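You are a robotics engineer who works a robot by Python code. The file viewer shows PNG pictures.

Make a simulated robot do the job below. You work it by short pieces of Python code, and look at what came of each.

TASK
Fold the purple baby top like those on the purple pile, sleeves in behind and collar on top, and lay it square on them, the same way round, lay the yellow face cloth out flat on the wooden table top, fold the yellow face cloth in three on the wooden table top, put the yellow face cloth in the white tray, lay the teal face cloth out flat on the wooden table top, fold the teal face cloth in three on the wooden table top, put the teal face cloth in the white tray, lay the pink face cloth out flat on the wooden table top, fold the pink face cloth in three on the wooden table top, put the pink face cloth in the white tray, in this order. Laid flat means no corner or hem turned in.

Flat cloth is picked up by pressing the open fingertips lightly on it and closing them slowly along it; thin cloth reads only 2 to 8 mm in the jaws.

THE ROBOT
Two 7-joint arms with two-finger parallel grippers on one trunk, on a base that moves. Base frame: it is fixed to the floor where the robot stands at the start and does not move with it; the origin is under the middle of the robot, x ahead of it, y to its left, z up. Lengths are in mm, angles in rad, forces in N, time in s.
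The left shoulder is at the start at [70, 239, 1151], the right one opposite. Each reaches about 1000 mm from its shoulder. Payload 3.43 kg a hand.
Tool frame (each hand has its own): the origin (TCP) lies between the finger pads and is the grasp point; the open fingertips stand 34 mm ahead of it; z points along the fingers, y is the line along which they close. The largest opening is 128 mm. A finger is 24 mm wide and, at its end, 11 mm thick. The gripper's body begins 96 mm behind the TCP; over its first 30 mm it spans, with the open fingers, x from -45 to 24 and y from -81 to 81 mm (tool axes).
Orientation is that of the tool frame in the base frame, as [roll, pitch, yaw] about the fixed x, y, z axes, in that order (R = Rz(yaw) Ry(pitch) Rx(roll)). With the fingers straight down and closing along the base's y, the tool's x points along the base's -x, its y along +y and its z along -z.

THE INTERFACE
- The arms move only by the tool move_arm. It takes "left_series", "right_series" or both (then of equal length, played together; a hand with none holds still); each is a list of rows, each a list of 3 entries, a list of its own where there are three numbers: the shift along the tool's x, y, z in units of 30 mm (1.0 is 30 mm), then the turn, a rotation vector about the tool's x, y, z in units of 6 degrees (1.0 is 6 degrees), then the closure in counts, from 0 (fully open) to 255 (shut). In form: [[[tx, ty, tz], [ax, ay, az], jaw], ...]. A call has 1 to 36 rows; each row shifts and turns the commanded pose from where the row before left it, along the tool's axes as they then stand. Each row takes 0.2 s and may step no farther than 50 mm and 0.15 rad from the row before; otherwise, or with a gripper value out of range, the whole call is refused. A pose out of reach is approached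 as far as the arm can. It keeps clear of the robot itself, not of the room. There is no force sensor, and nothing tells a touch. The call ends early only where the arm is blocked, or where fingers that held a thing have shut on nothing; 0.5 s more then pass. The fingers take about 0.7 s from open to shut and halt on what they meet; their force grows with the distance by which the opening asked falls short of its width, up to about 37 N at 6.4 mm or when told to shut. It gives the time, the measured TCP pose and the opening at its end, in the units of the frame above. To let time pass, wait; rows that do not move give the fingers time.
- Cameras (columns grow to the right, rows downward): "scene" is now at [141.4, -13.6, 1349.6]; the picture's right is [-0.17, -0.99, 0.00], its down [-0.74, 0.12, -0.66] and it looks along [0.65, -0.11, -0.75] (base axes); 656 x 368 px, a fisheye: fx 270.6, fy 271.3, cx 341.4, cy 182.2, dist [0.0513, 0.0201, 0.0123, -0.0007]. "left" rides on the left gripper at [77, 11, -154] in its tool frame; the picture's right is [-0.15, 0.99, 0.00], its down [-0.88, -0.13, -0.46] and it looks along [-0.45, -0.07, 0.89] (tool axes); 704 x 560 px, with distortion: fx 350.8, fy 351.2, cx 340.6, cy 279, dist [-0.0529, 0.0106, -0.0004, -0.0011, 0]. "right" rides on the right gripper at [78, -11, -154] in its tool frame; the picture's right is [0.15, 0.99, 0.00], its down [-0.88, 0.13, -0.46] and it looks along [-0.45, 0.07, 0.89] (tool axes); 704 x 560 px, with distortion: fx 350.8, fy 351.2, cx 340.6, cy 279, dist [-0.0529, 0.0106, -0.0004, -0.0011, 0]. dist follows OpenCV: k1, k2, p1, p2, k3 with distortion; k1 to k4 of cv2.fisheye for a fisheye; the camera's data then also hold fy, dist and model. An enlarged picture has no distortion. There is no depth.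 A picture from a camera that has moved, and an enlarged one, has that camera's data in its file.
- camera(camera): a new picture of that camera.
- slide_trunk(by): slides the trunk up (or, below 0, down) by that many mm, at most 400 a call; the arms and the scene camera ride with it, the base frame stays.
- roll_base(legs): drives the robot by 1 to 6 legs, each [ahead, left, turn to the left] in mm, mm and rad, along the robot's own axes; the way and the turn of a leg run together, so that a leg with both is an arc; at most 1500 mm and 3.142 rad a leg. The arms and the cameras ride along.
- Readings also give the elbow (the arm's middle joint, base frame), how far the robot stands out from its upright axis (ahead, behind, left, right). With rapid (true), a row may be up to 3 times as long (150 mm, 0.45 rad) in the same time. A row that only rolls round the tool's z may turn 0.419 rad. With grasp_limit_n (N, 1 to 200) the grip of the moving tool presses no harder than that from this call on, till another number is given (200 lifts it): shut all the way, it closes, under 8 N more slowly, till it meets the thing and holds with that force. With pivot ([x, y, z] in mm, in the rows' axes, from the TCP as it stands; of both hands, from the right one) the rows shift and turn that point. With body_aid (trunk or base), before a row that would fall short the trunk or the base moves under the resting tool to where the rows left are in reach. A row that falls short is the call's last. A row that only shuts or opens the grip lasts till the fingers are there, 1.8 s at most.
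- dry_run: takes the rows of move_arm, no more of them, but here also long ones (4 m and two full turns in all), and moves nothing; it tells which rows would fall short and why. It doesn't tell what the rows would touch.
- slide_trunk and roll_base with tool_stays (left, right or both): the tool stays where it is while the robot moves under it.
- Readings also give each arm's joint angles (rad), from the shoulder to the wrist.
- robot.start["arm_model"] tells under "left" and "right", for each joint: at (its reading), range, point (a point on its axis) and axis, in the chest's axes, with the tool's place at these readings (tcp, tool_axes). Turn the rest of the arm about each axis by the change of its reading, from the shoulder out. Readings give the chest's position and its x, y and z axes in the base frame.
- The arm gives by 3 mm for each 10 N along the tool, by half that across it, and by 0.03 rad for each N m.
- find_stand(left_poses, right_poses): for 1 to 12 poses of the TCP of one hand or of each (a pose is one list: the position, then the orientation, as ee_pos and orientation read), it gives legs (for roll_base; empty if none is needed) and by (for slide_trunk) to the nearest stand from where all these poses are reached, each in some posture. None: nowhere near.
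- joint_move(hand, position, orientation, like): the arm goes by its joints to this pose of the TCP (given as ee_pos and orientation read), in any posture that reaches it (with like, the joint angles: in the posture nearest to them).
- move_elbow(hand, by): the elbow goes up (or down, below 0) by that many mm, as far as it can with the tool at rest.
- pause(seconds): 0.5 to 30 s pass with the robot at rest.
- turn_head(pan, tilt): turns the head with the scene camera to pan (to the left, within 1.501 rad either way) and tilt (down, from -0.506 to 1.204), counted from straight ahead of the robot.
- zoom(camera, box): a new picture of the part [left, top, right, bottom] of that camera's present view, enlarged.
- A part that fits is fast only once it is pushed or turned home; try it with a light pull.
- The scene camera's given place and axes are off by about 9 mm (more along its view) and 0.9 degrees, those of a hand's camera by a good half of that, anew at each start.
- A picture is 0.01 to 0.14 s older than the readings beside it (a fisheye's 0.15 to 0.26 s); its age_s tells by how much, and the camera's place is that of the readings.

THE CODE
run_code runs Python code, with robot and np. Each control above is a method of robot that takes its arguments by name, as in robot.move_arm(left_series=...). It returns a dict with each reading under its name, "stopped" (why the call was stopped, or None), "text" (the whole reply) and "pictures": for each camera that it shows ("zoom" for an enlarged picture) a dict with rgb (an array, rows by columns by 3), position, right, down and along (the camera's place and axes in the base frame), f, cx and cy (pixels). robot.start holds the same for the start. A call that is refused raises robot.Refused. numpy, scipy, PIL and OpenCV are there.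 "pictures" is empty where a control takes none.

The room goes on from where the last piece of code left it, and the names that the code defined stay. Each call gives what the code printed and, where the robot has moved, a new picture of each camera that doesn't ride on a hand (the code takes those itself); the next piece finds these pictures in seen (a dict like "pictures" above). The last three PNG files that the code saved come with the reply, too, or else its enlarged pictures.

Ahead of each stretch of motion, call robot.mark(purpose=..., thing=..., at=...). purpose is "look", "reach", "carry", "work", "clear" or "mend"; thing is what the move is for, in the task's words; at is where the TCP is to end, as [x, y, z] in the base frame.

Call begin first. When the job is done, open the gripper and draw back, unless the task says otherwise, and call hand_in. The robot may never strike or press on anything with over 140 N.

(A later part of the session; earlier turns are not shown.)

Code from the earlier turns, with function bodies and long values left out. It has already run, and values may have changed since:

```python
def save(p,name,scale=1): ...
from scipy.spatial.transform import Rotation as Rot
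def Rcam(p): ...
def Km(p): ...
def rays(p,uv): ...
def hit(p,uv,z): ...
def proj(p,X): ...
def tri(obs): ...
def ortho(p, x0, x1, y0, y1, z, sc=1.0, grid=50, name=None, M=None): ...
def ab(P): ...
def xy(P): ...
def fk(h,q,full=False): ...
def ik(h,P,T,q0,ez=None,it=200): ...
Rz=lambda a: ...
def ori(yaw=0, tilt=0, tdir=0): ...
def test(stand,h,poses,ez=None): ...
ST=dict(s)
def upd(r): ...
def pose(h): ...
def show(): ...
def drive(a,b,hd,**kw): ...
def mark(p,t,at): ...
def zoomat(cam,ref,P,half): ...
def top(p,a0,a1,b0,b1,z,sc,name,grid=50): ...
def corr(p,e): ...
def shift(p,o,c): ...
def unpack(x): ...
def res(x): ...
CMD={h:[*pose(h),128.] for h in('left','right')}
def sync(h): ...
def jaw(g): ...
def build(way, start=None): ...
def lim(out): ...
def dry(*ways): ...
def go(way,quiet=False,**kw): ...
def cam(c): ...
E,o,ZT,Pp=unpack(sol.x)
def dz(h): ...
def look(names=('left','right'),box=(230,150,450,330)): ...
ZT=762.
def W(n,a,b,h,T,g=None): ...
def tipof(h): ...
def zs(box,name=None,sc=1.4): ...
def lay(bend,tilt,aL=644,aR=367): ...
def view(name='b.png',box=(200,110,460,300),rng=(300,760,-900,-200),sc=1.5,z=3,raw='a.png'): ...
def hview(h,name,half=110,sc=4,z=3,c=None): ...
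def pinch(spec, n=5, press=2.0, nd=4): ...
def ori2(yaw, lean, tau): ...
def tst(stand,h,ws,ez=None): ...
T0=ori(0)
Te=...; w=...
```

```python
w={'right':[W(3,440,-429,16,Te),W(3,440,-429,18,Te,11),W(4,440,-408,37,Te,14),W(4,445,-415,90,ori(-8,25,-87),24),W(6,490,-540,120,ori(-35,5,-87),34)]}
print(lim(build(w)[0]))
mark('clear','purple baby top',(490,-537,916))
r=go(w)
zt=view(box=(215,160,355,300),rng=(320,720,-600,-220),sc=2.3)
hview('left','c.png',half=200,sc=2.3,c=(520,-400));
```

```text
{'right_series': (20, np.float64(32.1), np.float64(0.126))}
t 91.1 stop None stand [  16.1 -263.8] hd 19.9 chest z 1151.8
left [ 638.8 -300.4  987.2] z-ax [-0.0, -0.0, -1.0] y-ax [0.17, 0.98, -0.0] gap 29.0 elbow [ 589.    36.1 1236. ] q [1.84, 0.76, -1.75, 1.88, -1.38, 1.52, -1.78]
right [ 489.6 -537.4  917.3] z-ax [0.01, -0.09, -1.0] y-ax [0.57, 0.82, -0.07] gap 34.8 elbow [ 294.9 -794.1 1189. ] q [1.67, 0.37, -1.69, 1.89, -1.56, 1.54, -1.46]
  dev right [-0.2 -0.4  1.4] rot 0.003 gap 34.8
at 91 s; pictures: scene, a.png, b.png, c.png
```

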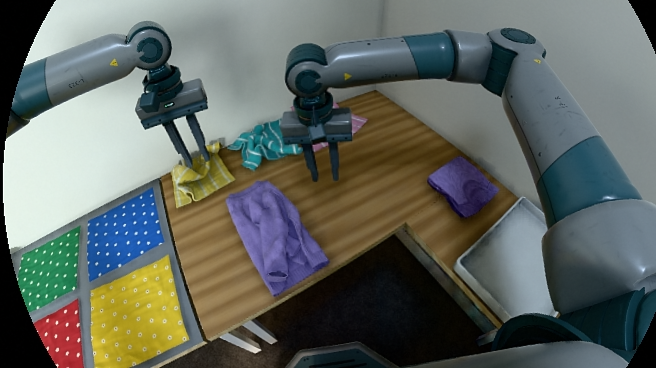

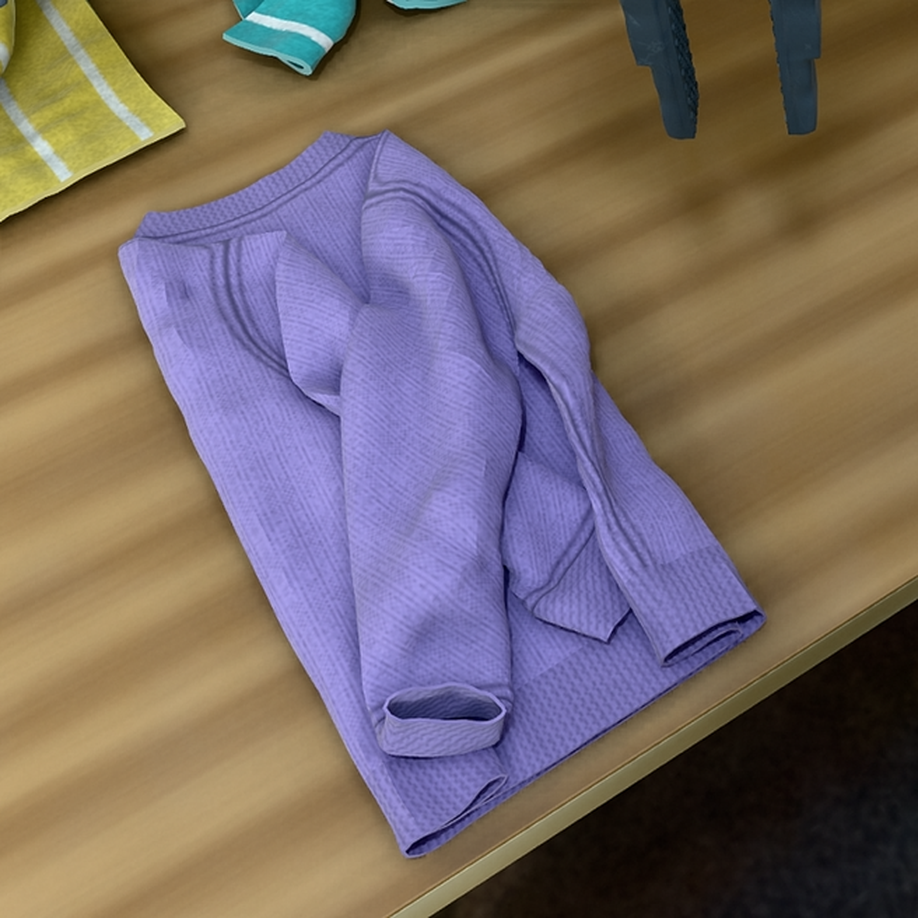

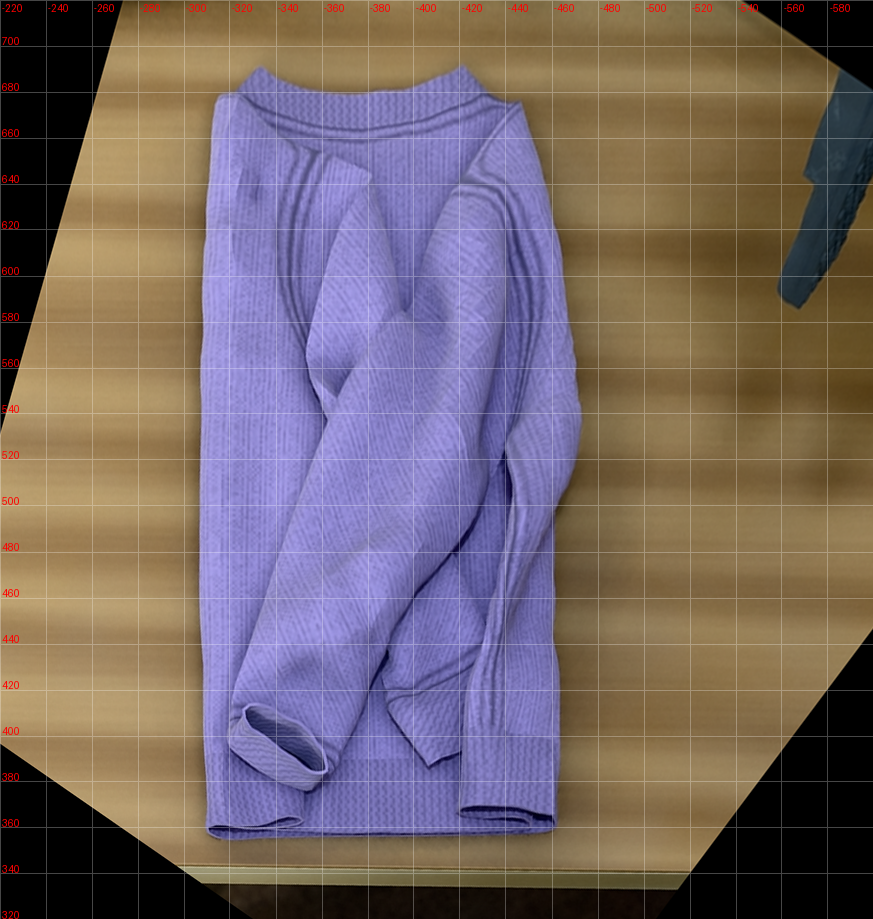

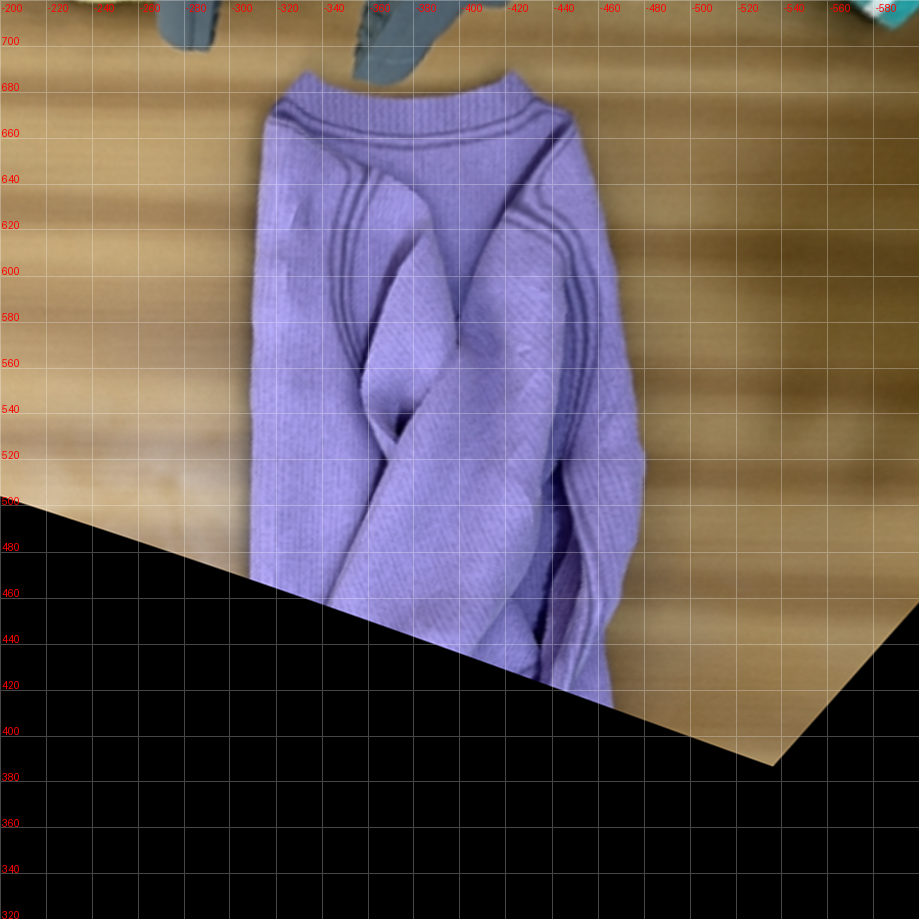

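```python
def cur_stand():
    x,y,hd=ST['robot x, y, heading']; a,b=ab([x,y]); return (a,b,np.degrees(hd),ST['chest position'][2])
def emul(stand,*ways):
    c=cur_stand(); Rr=Rz(c[2]-stand[2]); o1=np.array([stand[0],stand[1],stand[3]]); o0=np.array([c[0],c[1],c[3]])
    nw=[{h:[(n,None if P is None else Rr@(np.array(P)-o1)+o0,None if T is None else Rr@T,g) for n,P,T,g in ws] for h,ws in w_.items()} for w_ in ways]
    dry(*nw)
LE=21
def half(tau=28):
    pre={'left':[W(10,660,-329,50,ori2(90,LE,0),34),W(2,660,-329,4,ori2(90,LE,0))],'right':[W(10,655,-437,50,ori2(-90,-LE,0),34),W(2,655,-437,4,ori2(-90,-LE,0))]}
    fo={'left':[W(4,630,-329,70,ori2(90,LE,4)),W(4,520,-329,135,ori2(90,LE,12)),W(4,395,-329,25,ori2(90,LE,tau))],'right':[W(4,625,-437,70,ori2(-90,-LE,4)),W(4,515,-437,135,ori2(-90,-LE,12)),W(4,390,-437,25,ori2(-90,-LE,tau))]}
    return pre,fo
for st in[(-60,-250,30,1200),(-90,-230,28,1200),(-80,-200,25,1151),(-60,-290,35,1230)]:
    print(st); emul(st,*half())
```

```text
(-60, -250, 30, 1200)
{'left_series': (12, np.float64(31.7), np.float64(0.224)), 'right_series': (12, np.float64(30.5), np.float64(0.17))}
{'left_series': (12, np.float64(54.5), np.float64(0.087)), 'right_series': (12, np.float64(54.5), np.float64(0.087))}
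dry (x1): every row is in reach
(-90, -230, 28, 1200)
{'left_series': (12, np.float64(33.4), np.float64(0.228)), 'right_series': (12, np.float64(35.3), np.float64(0.165))}
{'left_series': (12, np.float64(54.5), np.float64(0.087)), 'right_series': (12, np.float64(54.5), np.float64(0.087))}
dry (x1): right hand would fall short: row 12 (row 12: the arm is stretched; short by 7.0 mm and 0.0 rad; another posture of the arm reaches the last pose; with body_aid the robot looks for a place from which the rows are in reach)
(-80, -200, 25, 1151)
{'left_series': (12, np.float64(28.7), np.float64(0.235)), 'right_series': (12, np.float64(34.0), np.float64(0.158))}
{'left_series': (12, np.float64(54.5), np.float64(0.087)), 'right_series': (12, np.float64(54.5), np.float64(0.087))}
dry (x1): every row is in reach
(-60, -290, 35, 1230)
{'left_series': (12, np.float64(35.9), np.float64(0.212)), 'right_series': (12, np.float64(30.4), np.float64(0.181))}
{'left_series': (12, np.float64(54.5), np.float64(0.087)), 'right_series': (12, np.float64(54.5), np.float64(0.087))}
dry (x1): every row is in reach
at 91 s; pictures: scene
```

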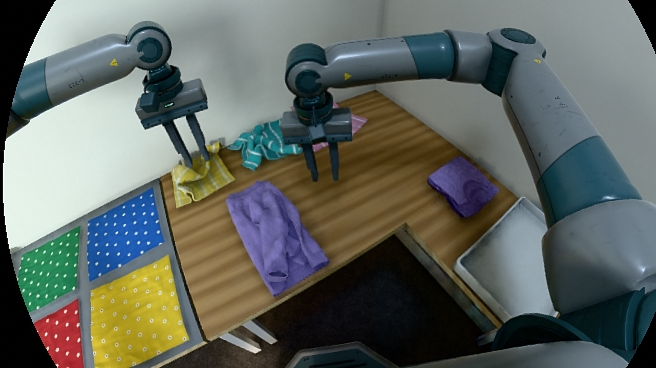

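```python
st=(-70,-220,27,1151)
for LE in(8,14,18):
    print('lean',LE); emul(st,*half())
LE=20
print('carry pick')
for lL,lR in[(30,8),(25,8),(20,0)]:
    emul(st,{'left':[W(6,560,-250,150,ori2(-30,10,0)),W(6,390,-328,60,ori2(-90,lL,0)),W(3,390,-328,5,ori2(-90,lL,0)),W(3,420,-328,220,ori2(-90,lL,0))],
         'right':[W(6,450,-500,150,ori2(-60,0,0)),W(6,390,-440,60,ori2(-90,lR,0)),W(3,390,-440,5,ori2(-90,lR,0)),W(3,420,-440,220,ori2(-90,lR,0))]})
print('place')
for st2 in[(60,-290,-10,1151),(70,-320,-15,1151),(50,-330,-20,1200)]:
    print(st2)
    emul(st2,{'left':[W(6,420,-560,250,ori2(-70,20,0)),W(6,420,-838,230,ori2(-90,30,0)),W(6,285,-838,45,ori2(-90,30,15))],
         'right':[W(6,330,-800,250,ori2(-70,0,0)),W(6,420,-950,230,ori2(-90,8,0)),W(6,285,-950,45,ori2(-90,8,15))]})
    tst(st2,'right',[W(6,420,-950,230,ori2(-90,8,0)),W(6,285,-950,45,ori2(-90,8,15))])
    tst(st2,'left',[W(6,420,-838,230,ori2(-90,30,0)),W(6,285,-838,45,ori2(-90,30,15))])
```

```text
lean 8
{'left_series': (12, np.float64(28.8), np.float64(0.227)), 'right_series': (12, np.float64(31.5), np.float64(0.154))}
{'left_series': (12, np.float64(54.7), np.float64(0.087)), 'right_series': (12, np.float64(54.7), np.float64(0.087))}
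dry (x1): every row is in reach
lean 14
{'left_series': (12, np.float64(28.5), np.float64(0.228)), 'right_series': (12, np.float64(31.5), np.float64(0.158))}
{'left_series': (12, np.float64(54.6), np.float64(0.087)), 'right_series': (12, np.float64(54.6), np.float64(0.087))}
dry (x1): every row is in reach
lean 18
{'left_series': (12, np.float64(28.3), np.float64(0.229)), 'right_series': (12, np.float64(31.6), np.float64(0.16))}
{'left_series': (12, np.float64(54.6), np.float64(0.087)), 'right_series': (12, np.float64(54.6), np.float64(0.087))}
dry (x1): every row is in reach
carry pick
{'left_series': (18, np.float64(99.7), np.float64(0.249)), 'right_series': (18, np.float64(99.7), np.float64(0.118))}
dry (x1): every row is in reach
{'left_series': (18, np.float64(99.7), np.float64(0.244)), 'right_series': (18, np.float64(99.7), np.float64(0.118))}
dry (x1): every row is in reach
{'left_series': (18, np.float64(99.7), np.float64(0.24)), 'right_series': (18, np.float64(99.7), np.float64(0.114))}
dry (x1): every row is in reach
place
(60, -290, -10, 1151)
{'left_series': (18, np.float64(62.9), np.float64(0.126)), 'right_series': (18, np.float64(52.4), np.float64(0.086))}
dry (x1): every row is in reach
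right [ 420.  -945.3 1025.7] err 0 0.00 elbow [  87.5 -868.  1216.8] [ 1.7  0.2 -1.5  1.2 -1.6  1.7 -1.6]
right [ 276.3 -945.3  839.5] err 0 0.00 elbow [-120.7 -911.  1099.1] [ 1.4  0.7 -1.6  1.8 -1.9  1.2 -1.4]
left [ 420.  -821.  1021.4] err 0 0.00 elbow [ 640.4 -447.7 1249.9] [ 1.8  0.4 -1.7  1.9 -1.8  1.1 -2.2]
left [ 277.4 -821.   835.4] err 0 0.00 elbow [ 514.  -580.6 1157.5] [ 1.6 -0.  -1.9  1.9 -2.2  1.3 -1.8]
(70, -320, -15, 1151)
{'left_series': (18, np.float64(63.5), np.float64(0.111)), 'right_series': (18, np.float64(52.3), np.float64(0.089))}
dry (x1): left hand would fall short: row 5, 6, 7, 8 (row 5: joint 4 at its end (1 is at the shoulder); short by 29.0 mm and 0.087 rad; another posture of the arm reaches the last pose; with body_aid the robot looks for a place from which the rows are in reach)
right [ 420.  -945.3 1025.7] err 0 0.00 elbow [  85.6 -880.8 1219.8] [ 1.7  0.1 -1.5  1.2 -1.6  1.7 -1.6]
right [ 276.3 -945.3  839.5] err 0 0.00 elbow [-120.5 -926.7 1097.6] [ 1.4  0.6 -1.6  1.8 -1.9  1.3 -1.4]
left [ 420.  -821.  1021.4] err 0 0.00 elbow [ 669.5 -476.5 1253.6] [ 1.9  0.6 -1.7  2.  -1.8  1.2 -2.1]
left [ 277.4 -821.   835.4] err 0 0.00 elbow [ 531.3 -630.7 1155.3] [ 1.6  0.1 -2.   2.  -2.3  1.4 -1.6]
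(50, -330, -20, 1200)
{'left_series': (18, np.float64(63.6), np.float64(0.098)), 'right_series': (18, np.float64(52.2), np.float64(0.09))}
dry (x1): left hand would fall short: row 4, 5, 6, 7, 8, 9 (row 4: joint 4 at its end (1 is at the shoulder); short by 16.0 mm and 0.035 rad; another posture of the arm reaches the last pose; with body_aid the robot looks for a place from which the rows are in reach)
right [ 420.  -945.3 1025.7] err 0 0.00 elbow [  86.6 -859.2 1240.4] [ 1.7 -0.  -1.6  1.  -1.6  1.6 -1.6]
right [ 276.3 -945.3  839.5] err 0 0.00 elbow [-118.1 -916.4 1118.8] [ 1.4  0.5 -1.6  1.7 -1.9  1.2 -1.4]
left [ 420.  -821.  1021.4] err 0 0.00 elbow [ 674.4 -484.5 1268.9] [ 1.8  0.7 -1.8  2.1 -1.9  1.2 -2.1]
left [ 277.4 -821.   835.4] err 0 0.00 elbow [ 536.  -645.7 1151.4] [ 1.5  0.2 -2.   2.1 -2.4  1.5 -1.6]
at 91 s; pictures: scene
```

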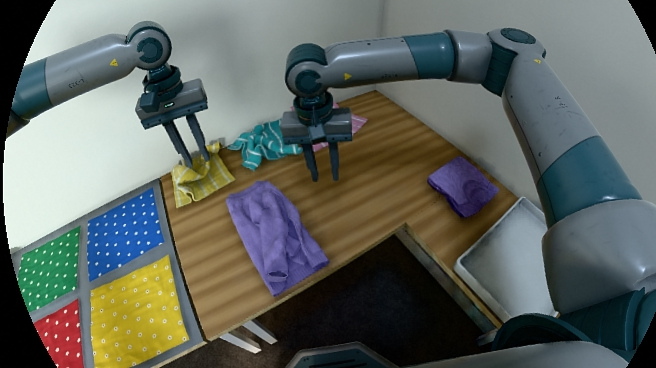

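```python
LE=19
mark('reach','purple baby top',(657,-446,797))
r=drive(-70,-220,27); show(); sync('left'); sync('right')
TL=ori2(90,LE,0); TR=ori2(-90,-LE,0)
w={'left':[W(8,645,-270,150,ori2(45,12,0),30),W(9,662,-329,45,TL,30)],'right':[W(8,560,-480,110,ori2(-62,-12,0),30),W(9,657,-435,45,TR,30)]}
dry(w)
```

```text
t 93.2 stop None stand [ -70.8 -215.9] hd 27.0 chest z 1151.8
left [ 553.1 -180.   987.3] z-ax [-0.0, -0.0, -1.0] y-ax [0.05, 1.0, -0.0] gap 29.0 elbow [ 462.4  148.5 1236. ] q [1.84, 0.76, -1.75, 1.88, -1.38, 1.52, -1.78]
right [ 434.2 -433.8  917. ] z-ax [0.02, -0.09, -1.0] y-ax [0.47, 0.88, -0.07] gap 34.8 elbow [ 272.9 -712.8 1189. ] q [1.67, 0.37, -1.69, 1.9, -1.56, 1.54, -1.46]
{'left_series': (17, np.float64(20.2), np.float64(0.127)), 'right_series': (17, np.float64(20.8), np.float64(0.1))}
dry (x1): every row is in reach
at 93 s; pictures: scene
```

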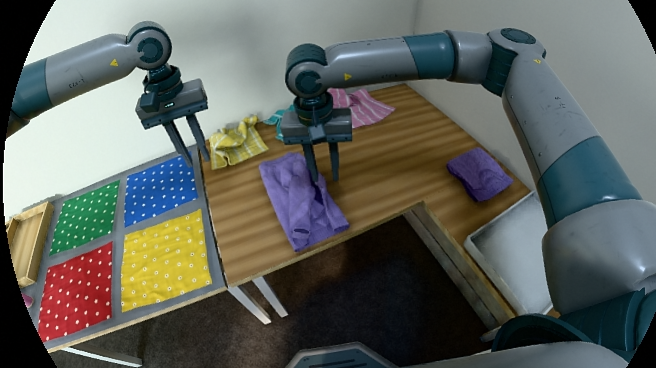

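```python
from scipy.spatial import cKDTree
def boxpts(lo,hi,st=12):
    g=[np.linspace(l,h_,max(2,int((h_-l)/st)+1)) for l,h_ in zip(lo,hi)]
    return np.array(np.meshgrid(*g)).reshape(3,-1).T
def handpts(h,gap):
    y0=11 if h=='left' else -11
    P=[boxpts((-45,-81,-160),(26,81,-96)),boxpts((-12,gap/2,-96),(12,gap/2+18,0),8),boxpts((-12,-gap/2-18,-96),(12,-gap/2,0),8),
       boxpts((-12,gap/2,0),(12,gap/2+11,34),8),boxpts((-12,-gap/2-11,0),(12,-gap/2,34),8),boxpts((60,y0-20,-195),(110,y0+20,-144),10)]
    th=np.linspace(0,2*np.pi,20,endpoint=False)
    for z in range(-165,-295,-14): P.append(np.c_[54*np.cos(th),54*np.sin(th),np.full(20,z)])
    return np.vstack(P)
def clear(*ways):
    st_=dict(CMD); res_=[]; env=[]
    for w_ in ways:
        out,ends,tr=build(w_,st_); n=len(next(iter(out.values())))
        for i in range(n+1):
            Q={}
            for h in('left','right'):
                if h in tr:
                    j=min(i,len(tr[h][0])-1); P,T=tr[h][0][j],tr[h][1][j]; g=st_[h][2] if i==0 else 128*(1-out[h+'_series'][i-1][2]/255)
                else: P,T,g=st_[h]
                Q[h]=handpts(h,g)@T.T+P
            res_.append(cKDTree(Q['left']).query(Q['right'])[0].min())
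            A=np.vstack(list(Q.values())); env.append((A[:,0].max(),A[:,1].min(),A[:,2].min()-ZT))
        st_={**st_,**ends}
    env=np.array(env); print('hand gap min %.0f at row %d; max a %.0f, min b %.0f, min h %.1f'%(min(res_),int(np.argmin(res_)),env[:,0].max(),env[:,1].min(),env[:,2].min()))
clear(w)
r=go(w)
hview('left','a.png',half=90,sc=5,z=5); hview('right','b.png',half=90,sc=5,z=5); zs((230,110,370,260),'c.png');
```

```text
hand gap min 15 at row 17; max a 747, min b -606, min h 41.1
t 97.9 stop None stand [ -70.8 -215.9] hd 27.0 chest z 1153.3
left [ 661.8 -318.7  838.9] z-ax [-0.0, -0.32, -0.95] y-ax [-1.0, 0.01, -0.0] gap 29.0 elbow [ 497.8   48.1 1140. ] q [1.55, 0.53, -1.78, 1.38, -1.4, 1.04, -0.46]
right [ 657.4 -446.7  839.2] z-ax [0.0, 0.32, -0.95] y-ax [1.0, -0.0, -0.0] gap 31.7 elbow [ 326. -606. 1100.] q [1.44, 0.09, -1.55, 0.76, -1.35, 1.37, -1.26]
  dev left [-0.2 -0.8 -0.2] rot 0.006 gap 29.0
  dev right [ 0.4 -0.6  0.1] rot 0.004 gap 31.7
at 98 s; pictures: scene, a.png, b.png, c.png
```

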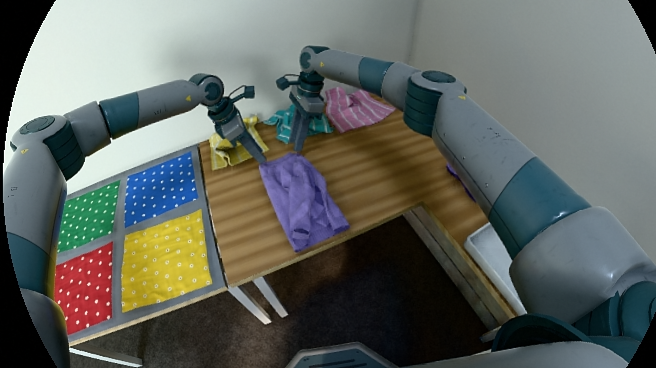

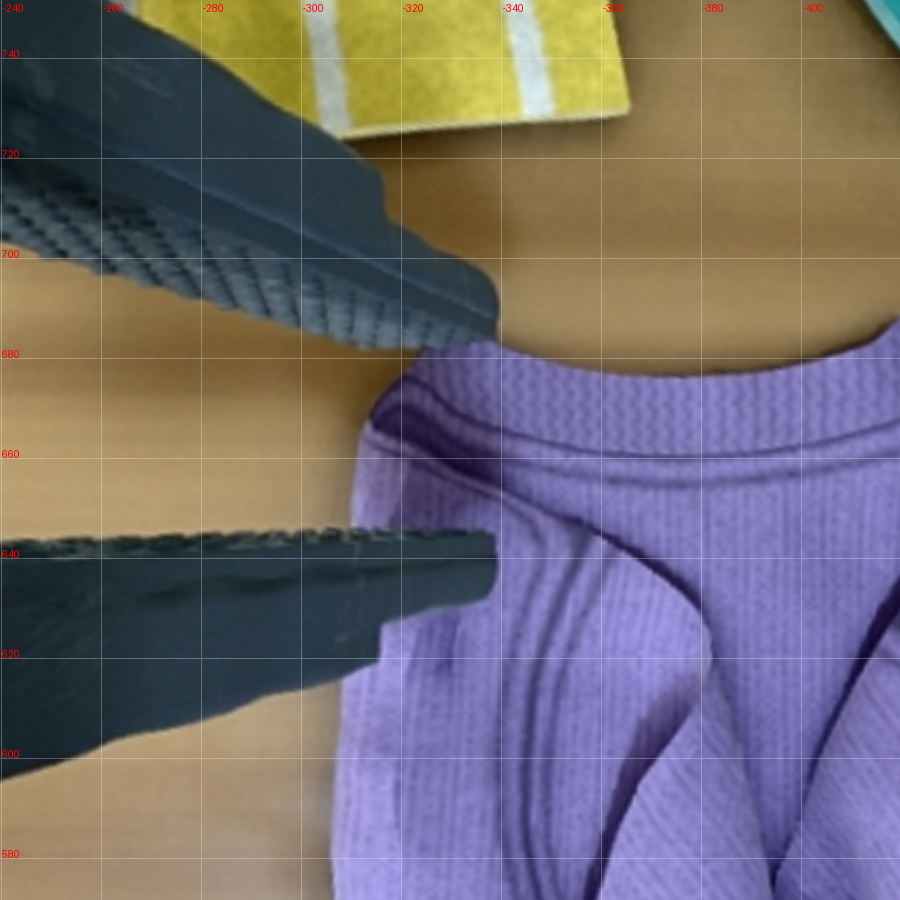

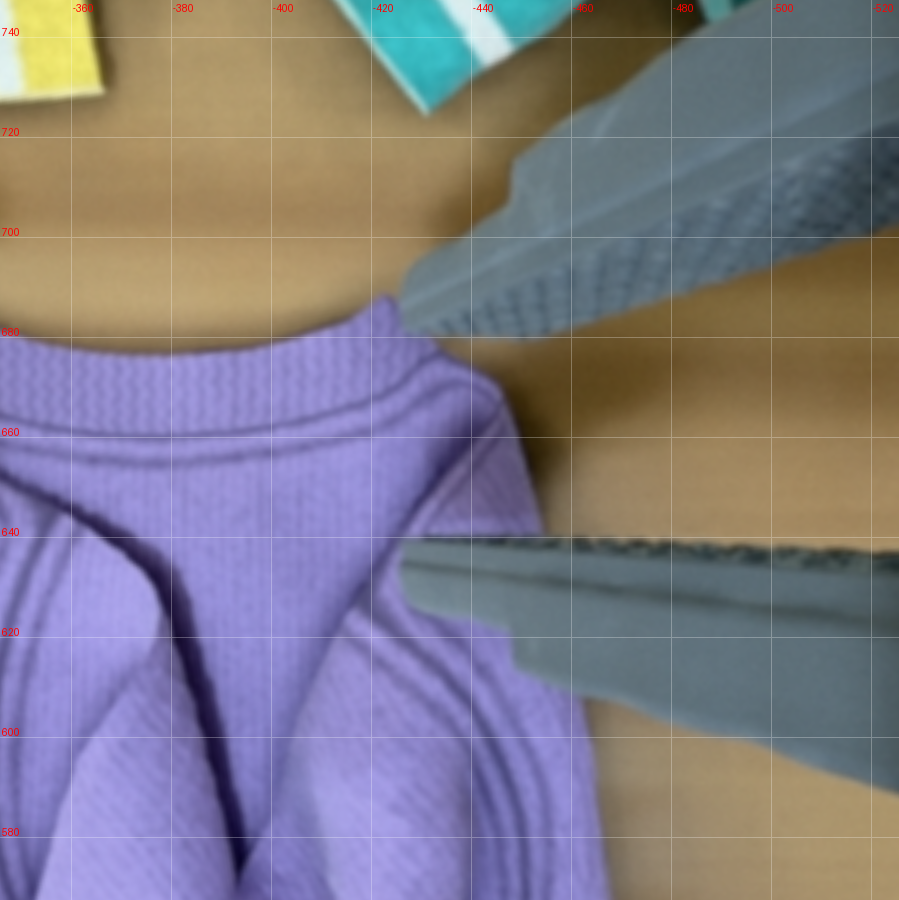

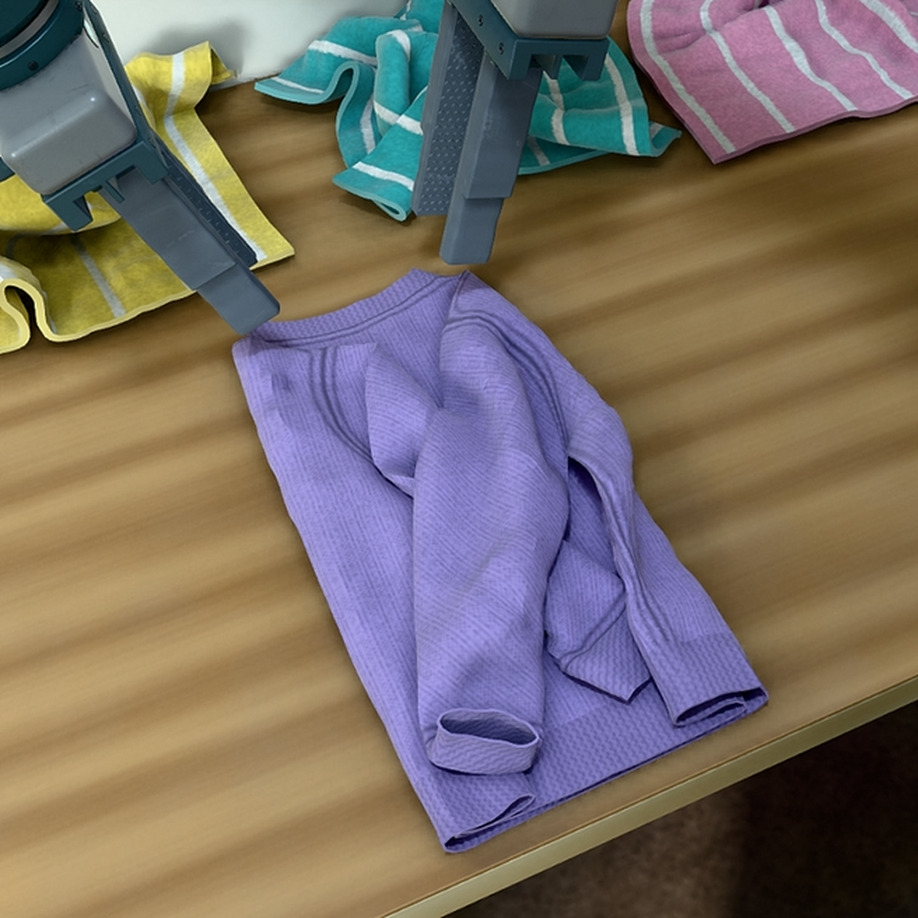

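```python
w={'left':[W(4,657,-330,2.5,TL),W(5,657,-330,0.8,TL,0),W(1,657,-330,0.8,TL,0)],'right':[W(4,654,-437,2.5,TR),W(5,654,-437,0.8,TR,0),W(1,654,-437,0.8,TR,0)]}
r=go(w,quiet=True)
look(box=(200,130,500,370)); zs((230,110,370,260),'c.png');
```

```text
dev left [-0.4 -1.   4.4] rot 0.008 gap 4.4
  dev right [-0.4  0.1  4.7] rot 0.004 gap 5.1
at 106 s; pictures: scene, a.png, b.png, c.png
```

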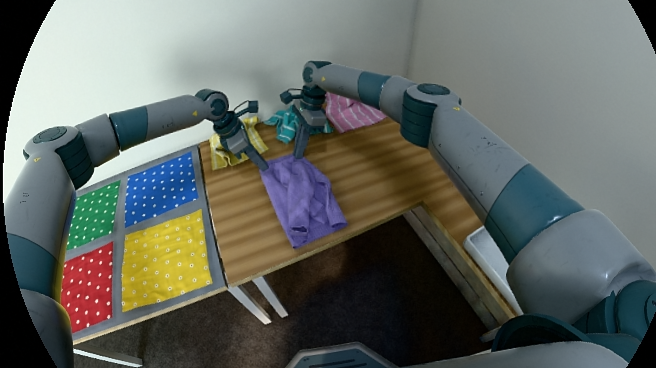

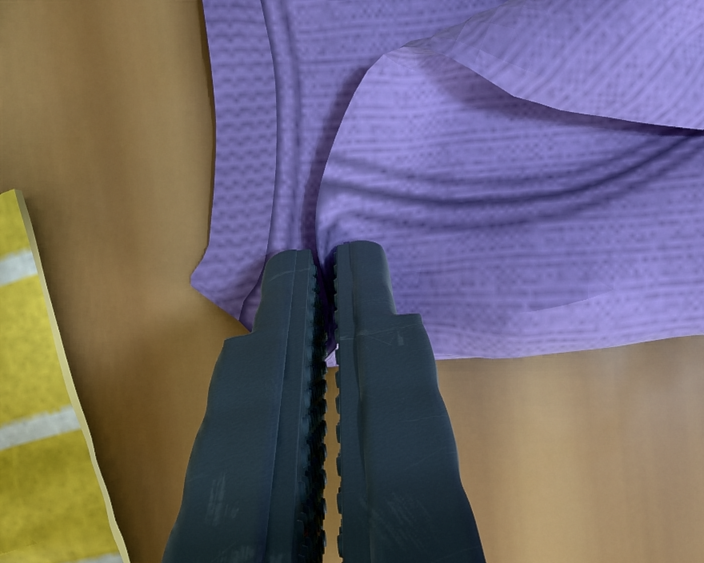

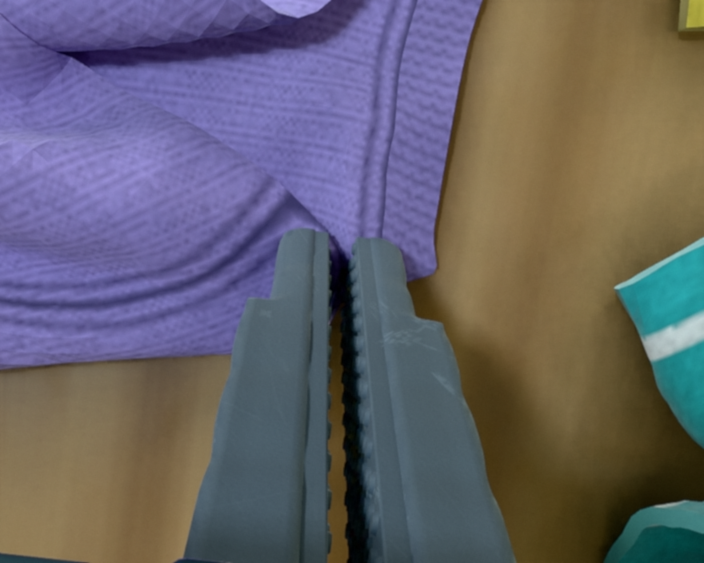

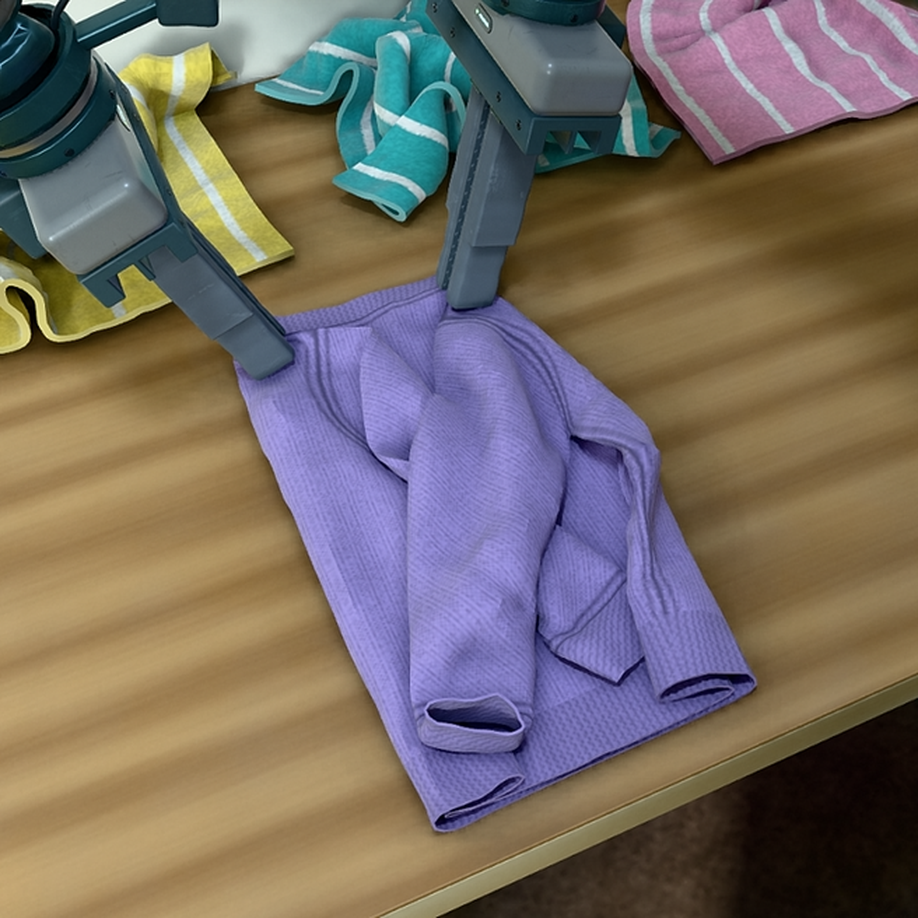

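```python
fL=lambda t:ori2(90,LE,t); fR=lambda t:ori2(-90,-LE,t)
w={'left':[W(4,638,-329,52,fL(3)),W(5,550,-329,112,fL(14)),W(5,462,-329,72,fL(25)),W(3,436,-329,36,fL(28))],
   'right':[W(4,635,-438,52,fR(3)),W(5,551,-439,110,fR(14)),W(5,465,-440,72,fR(25)),W(3,440,-440,36,fR(28))]}
dry(w); clear(w)
mark('work','purple baby top',(425,-450,826))
r=go(w)
zt=view(box=(230,140,380,290),rng=(320,720,-600,-220),sc=2.3,z=10)
save(robot.zoom(camera='right',box=[100,0,600,400])['pictures']['zoom'],'c.png',1.3)
```

```text
{'left_series': (17, np.float64(25.9), np.float64(0.045)), 'right_series': (17, np.float64(24.8), np.float64(0.045))}
dry (x1): every row is in reach
hand gap min 15 at row 0; max a 738, min b -597, min h -3.1
t 110.7 stop None stand [ -70.8 -215.9] hd 27.0 chest z 1150.4
left [ 420.9 -317.3  826. ] z-ax [0.44, -0.33, -0.84] y-ax [-0.88, -0.0, -0.47] gap 2.0 elbow [ 499.9   24.7 1126. ] q [1.54, 0.47, -1.99, 2.38, -2.5, 1.39, 0.77]
right [ 424.8 -451.3  826. ] z-ax [0.44, 0.32, -0.84] y-ax [0.88, -0.0, 0.47] gap 2.2 elbow [ 153.4 -819.5 1070. ] q [1.34, 0.74, -1.67, 2.19, -2.2, 0.98, -0.37]
  dev left [ 0.   0.7 -0.4] rot 0.003 gap 2.0
  dev right [-0.1 -0.3 -0.4] rot 0.003 gap 2.2
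at 111 s; pictures: scene, a.png, b.png, c.png
```

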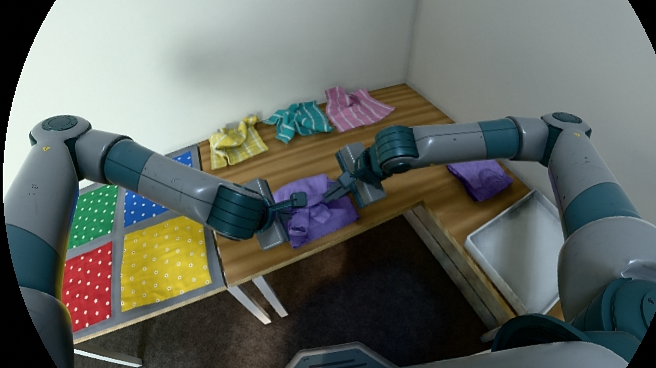

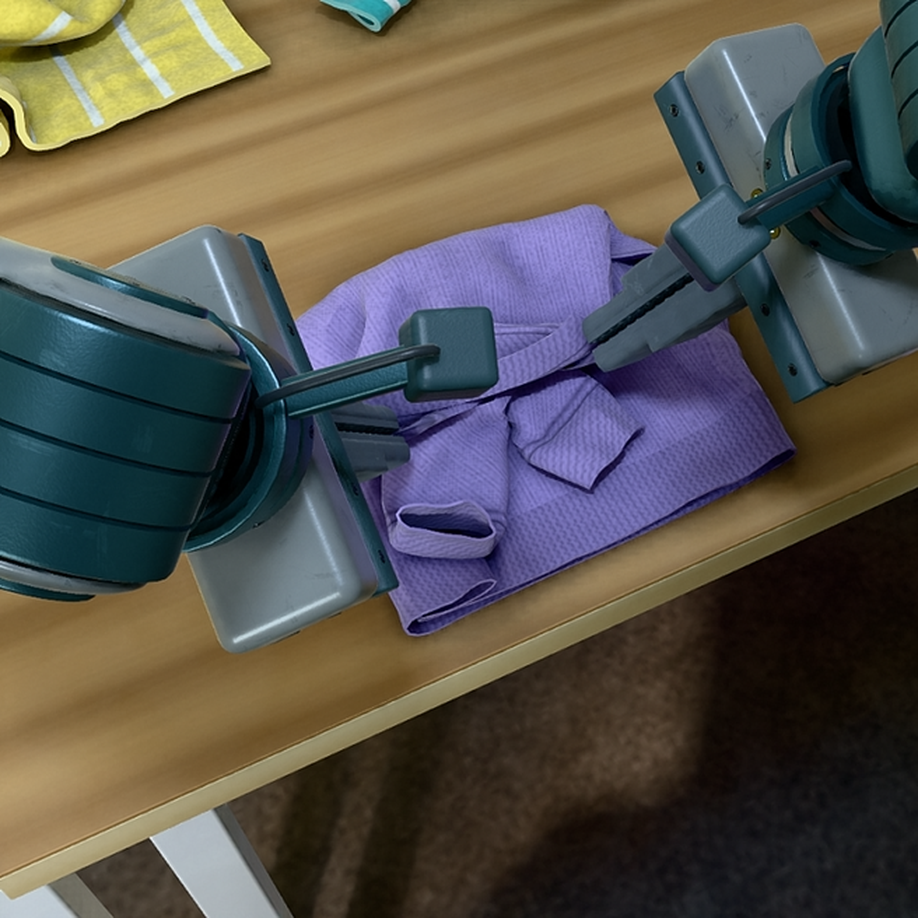

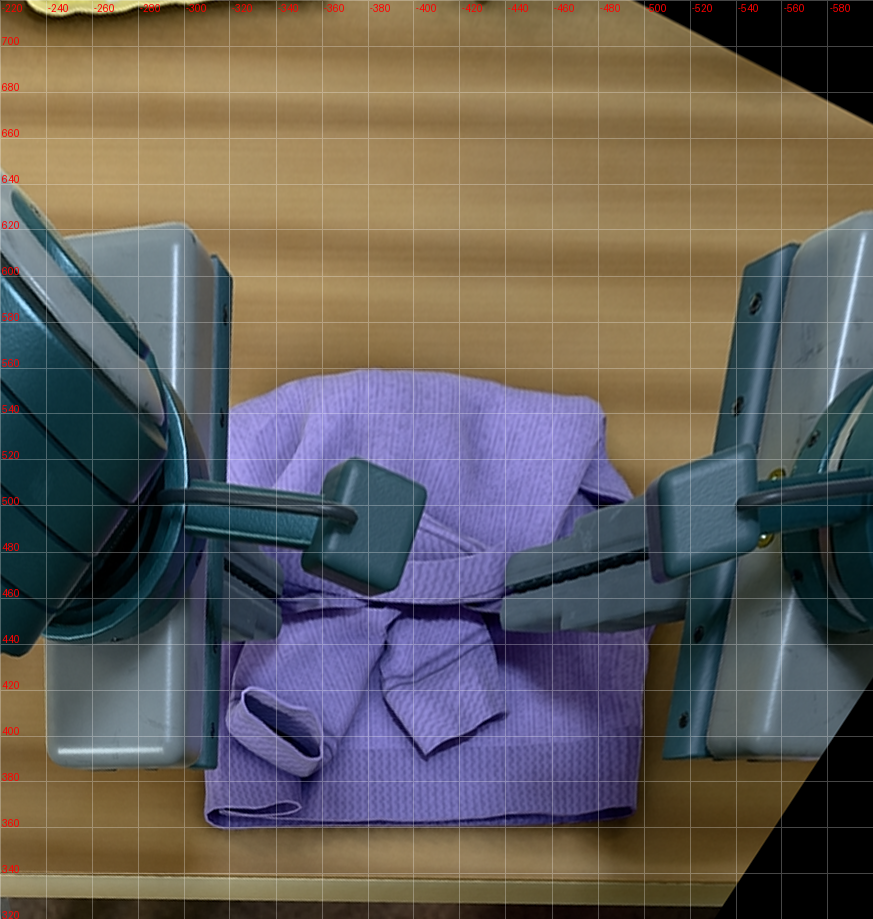

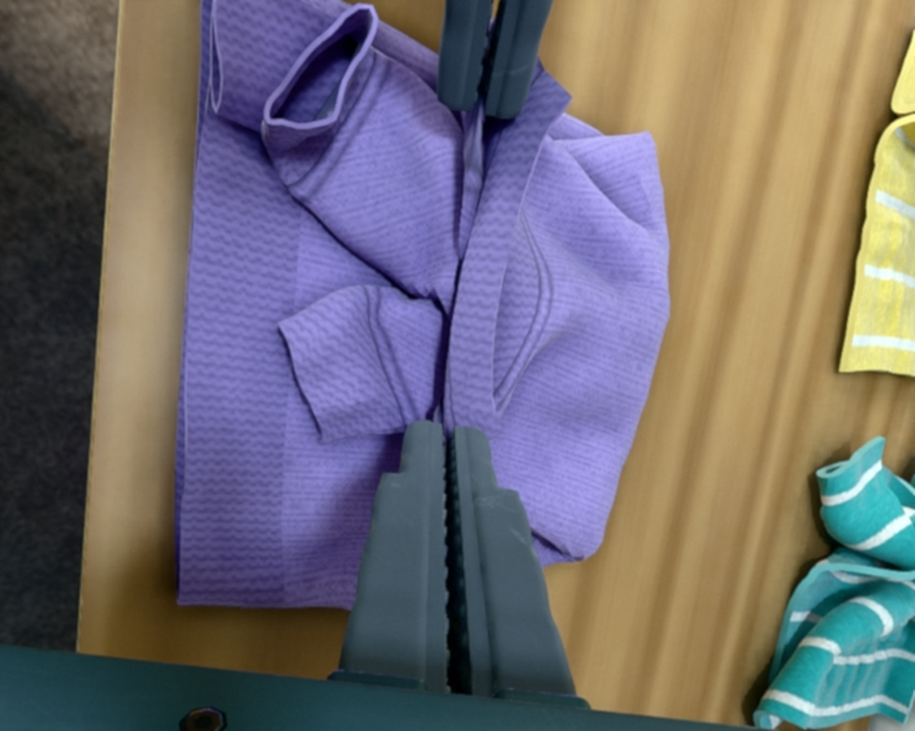

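```python
w={'left':[W(4,413,-327,27,fL(30)),W(3,411,-327,29,fL(30),14),W(4,378,-322,38,fL(30),18),W(4,372,-290,95,ori2(75,LE,15),22)],
   'right':[W(4,417,-438,30,fR(28)),W(11,417,-438,30,fR(28))]}
dry(w); clear(w)
mark('work','purple baby top',(397,-316,818))
r=go(w)
zt=view(box=(230,140,380,290),rng=(320,720,-600,-220),sc=2.3,z=10)
save(robot.zoom(camera='right',box=[100,0,600,400])['pictures']['zoom'],'c.png',1.3)
```

```text
{'left_series': (15, np.float64(21.7), np.float64(0.103)), 'right_series': (15, np.float64(8.0), np.float64(0.0))}
dry (x1): left hand would fall short: row 12, 13, 14, 15 (row 12: joint 4 at its end (1 is at the shoulder); short by 10.0 mm and 0.035 rad; the last pose is in reach with the trunk moved by 50.0 mm; with body_aid the robot looks for a place from which the rows are in reach)
hand gap min 19 at row 3; max a 461, min b -597, min h 16.6
!! time: 119.0
left_ee_pos: [475.7, 37.4, 829.8]
left_orientation: [-2.606, -0.283, -0.962]
left_finger_gap: 18.7
left_joint angles: [1.489, 0.374, -1.998, 2.517, -2.559, 1.592, 0.902]
left_elbow: [365.0, 342.0, 1105.0]
left hand out of reach, approached as far as the arm can: row 12 (row 12: joint 4 at its end (1 is at the shoulder); short by 10.0 mm and 0.035 rad)
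right_ee_pos: [601.7, -33.1, 820.1]
right_orientation: [2.63, -0.291, 2.513]
right_finger_gap: 2.2
right_joint angles: [1.321, 0.757, -1.688, 2.25, -2.265, 0.991, -0.319]
right_elbow: [685.0, -480.0, 1066.0]
left joints allow a turn about the tool's z of: [4.538, -2.793]
right joints allow a turn about the tool's z of: [4.363, -3.491]
trunk travel left (down, up): [-632.0, 308.0]
robot x, y, heading: [102.6, -202.7, 0.472]
stands out: [560.0, 300.0, 450.0, 580.0]
chest position: [109.0, -200.6, 1151.7]
chest axes: [[0.8923, 0.4515, -0.0038], [-0.4515, 0.8923, 0.0005], [0.0036, 0.0013, 1.0]]
head pan, tilt: [-0.166, 0.845]
t 119.0 stop None stand [ -70.8 -215.9] hd 27.0 chest z 1151.7
left [ 362.8 -309.9  829.8] z-ax [0.46, -0.33, -0.83] y-ax [-0.87, 0.01, -0.49] gap 18.7 elbow [ 499.9  -16.3 1105. ] q [1.49, 0.37, -2.0, 2.52, -2.56, 1.59, 0.9]
right [ 402.1 -448.9  820.1] z-ax [0.44, 0.32, -0.84] y-ax [0.88, -0.0, 0.47] gap 2.2 elbow [ 145.  -823.8 1066. ] q [1.32, 0.76, -1.69, 2.25, -2.26, 0.99, -0.32]
  dev left [ -0.9 -31.  -58.3] rot 0.288 gap 18.7
  dev right [ 0.2  0.2 -0.3] rot 0.003 gap 2.2
at 119 s; pictures: scene, a.png, b.png, c.png
```

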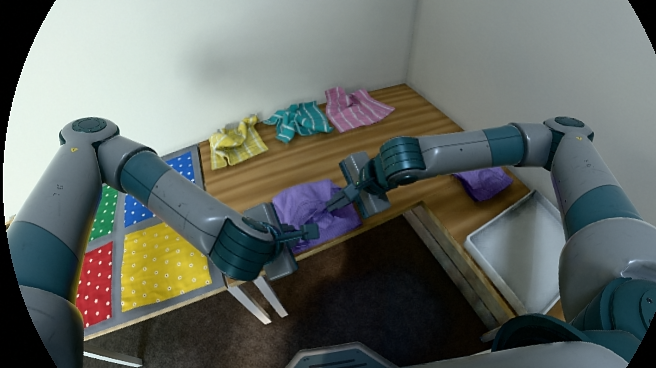

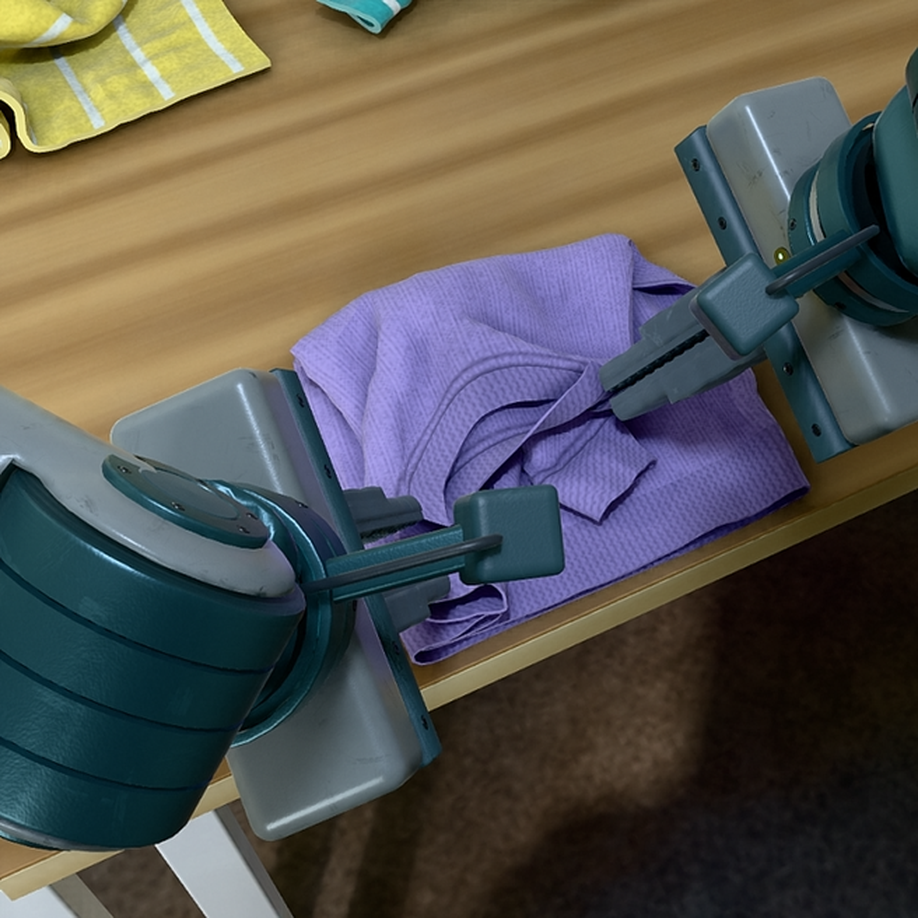

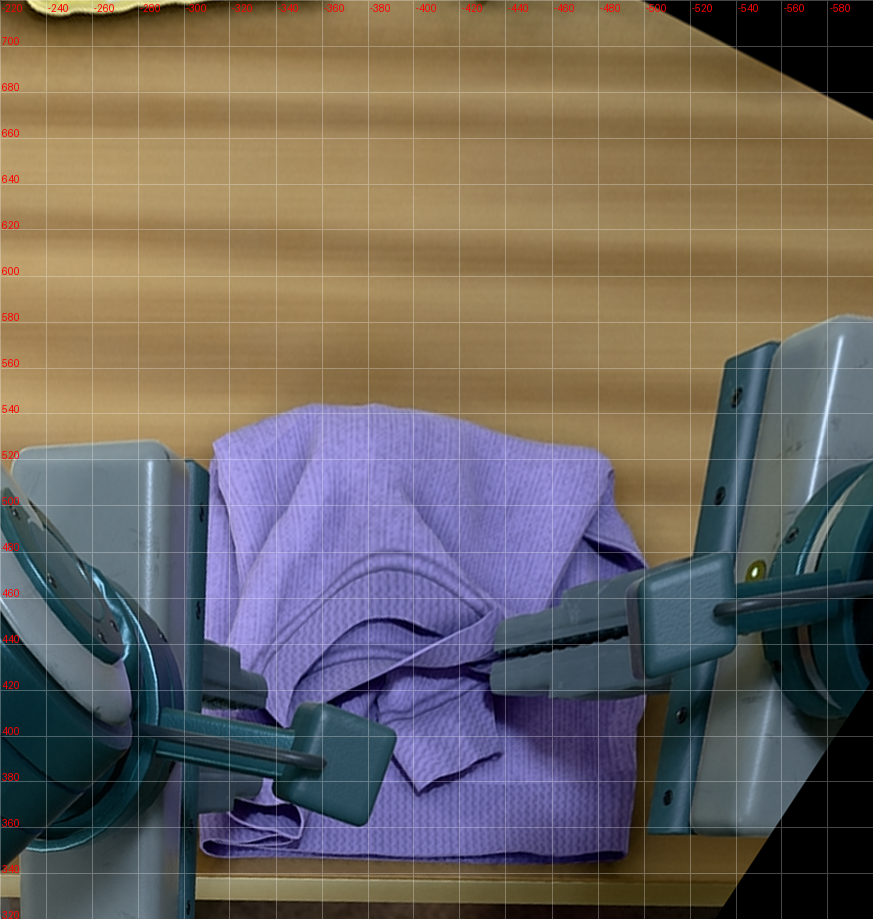

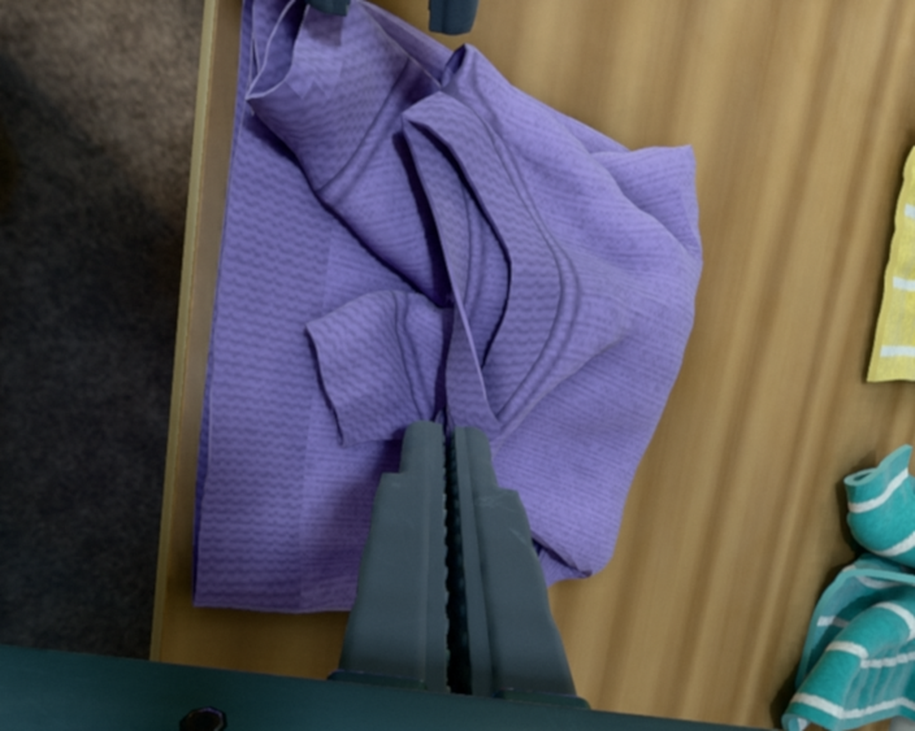

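```python
sync('left'); CMD['left'][2]=18.7
pr=corr(robot.zoom(camera='right',box=[100,0,600,400])['pictures']['zoom'],E['right'])
def t2(p1,u1,s1,p2,u2,s2):
    X,e=tri([(p1,np.array(u1)/s1),(p2,np.array(u2)/s2)]); return ab(X)-[0,0,ZT],e
print('left fold corner',t2(zt,(290,352),1.4,pr,(692,147),1.3))
print('collar R point',t2(zt,(590,362),1.4,pr,(497,424),1.3))
print('cuff1 corner',t2(zt,(598,521),1.4,pr,(306,325),1.3))
print('cuff1 corner',t2(zt,(654,462),1.4,pr,(343,443),1.3))
print('hem R',t2(zt,(808,487),1.4,pr,(196,606),1.3))
print('right fold corner',t2(zt,(628,237),1.4,pr,(600,570),1.3))
Lc=cam('left'); save(Lc,'a.png',1.5)
save(robot.zoom(camera='left',box=[60,0,520,380])['pictures']['zoom'],'b.png',1.3)
```

```text
left fold corner (array([ 510.1, -311.1,   29.7]), [0.2, 0.2])
collar R point (array([ 430. , -425.9,   43.7]), [1.5, 1.5])
cuff1 corner (array([ 374.5, -402.5,   10.4]), [1.2, 1.2])
cuff1 corner (array([ 391.9, -438.3,    7.9]), [1.0, 1.0])
hem R (array([ 346.8, -491.9,   13.5]), [1.5, 1.5])
right fold corner (array([ 502.5, -479.2,   28.4]), [0.3, 0.3])
at 119 s; pictures: a.png, b.png
```

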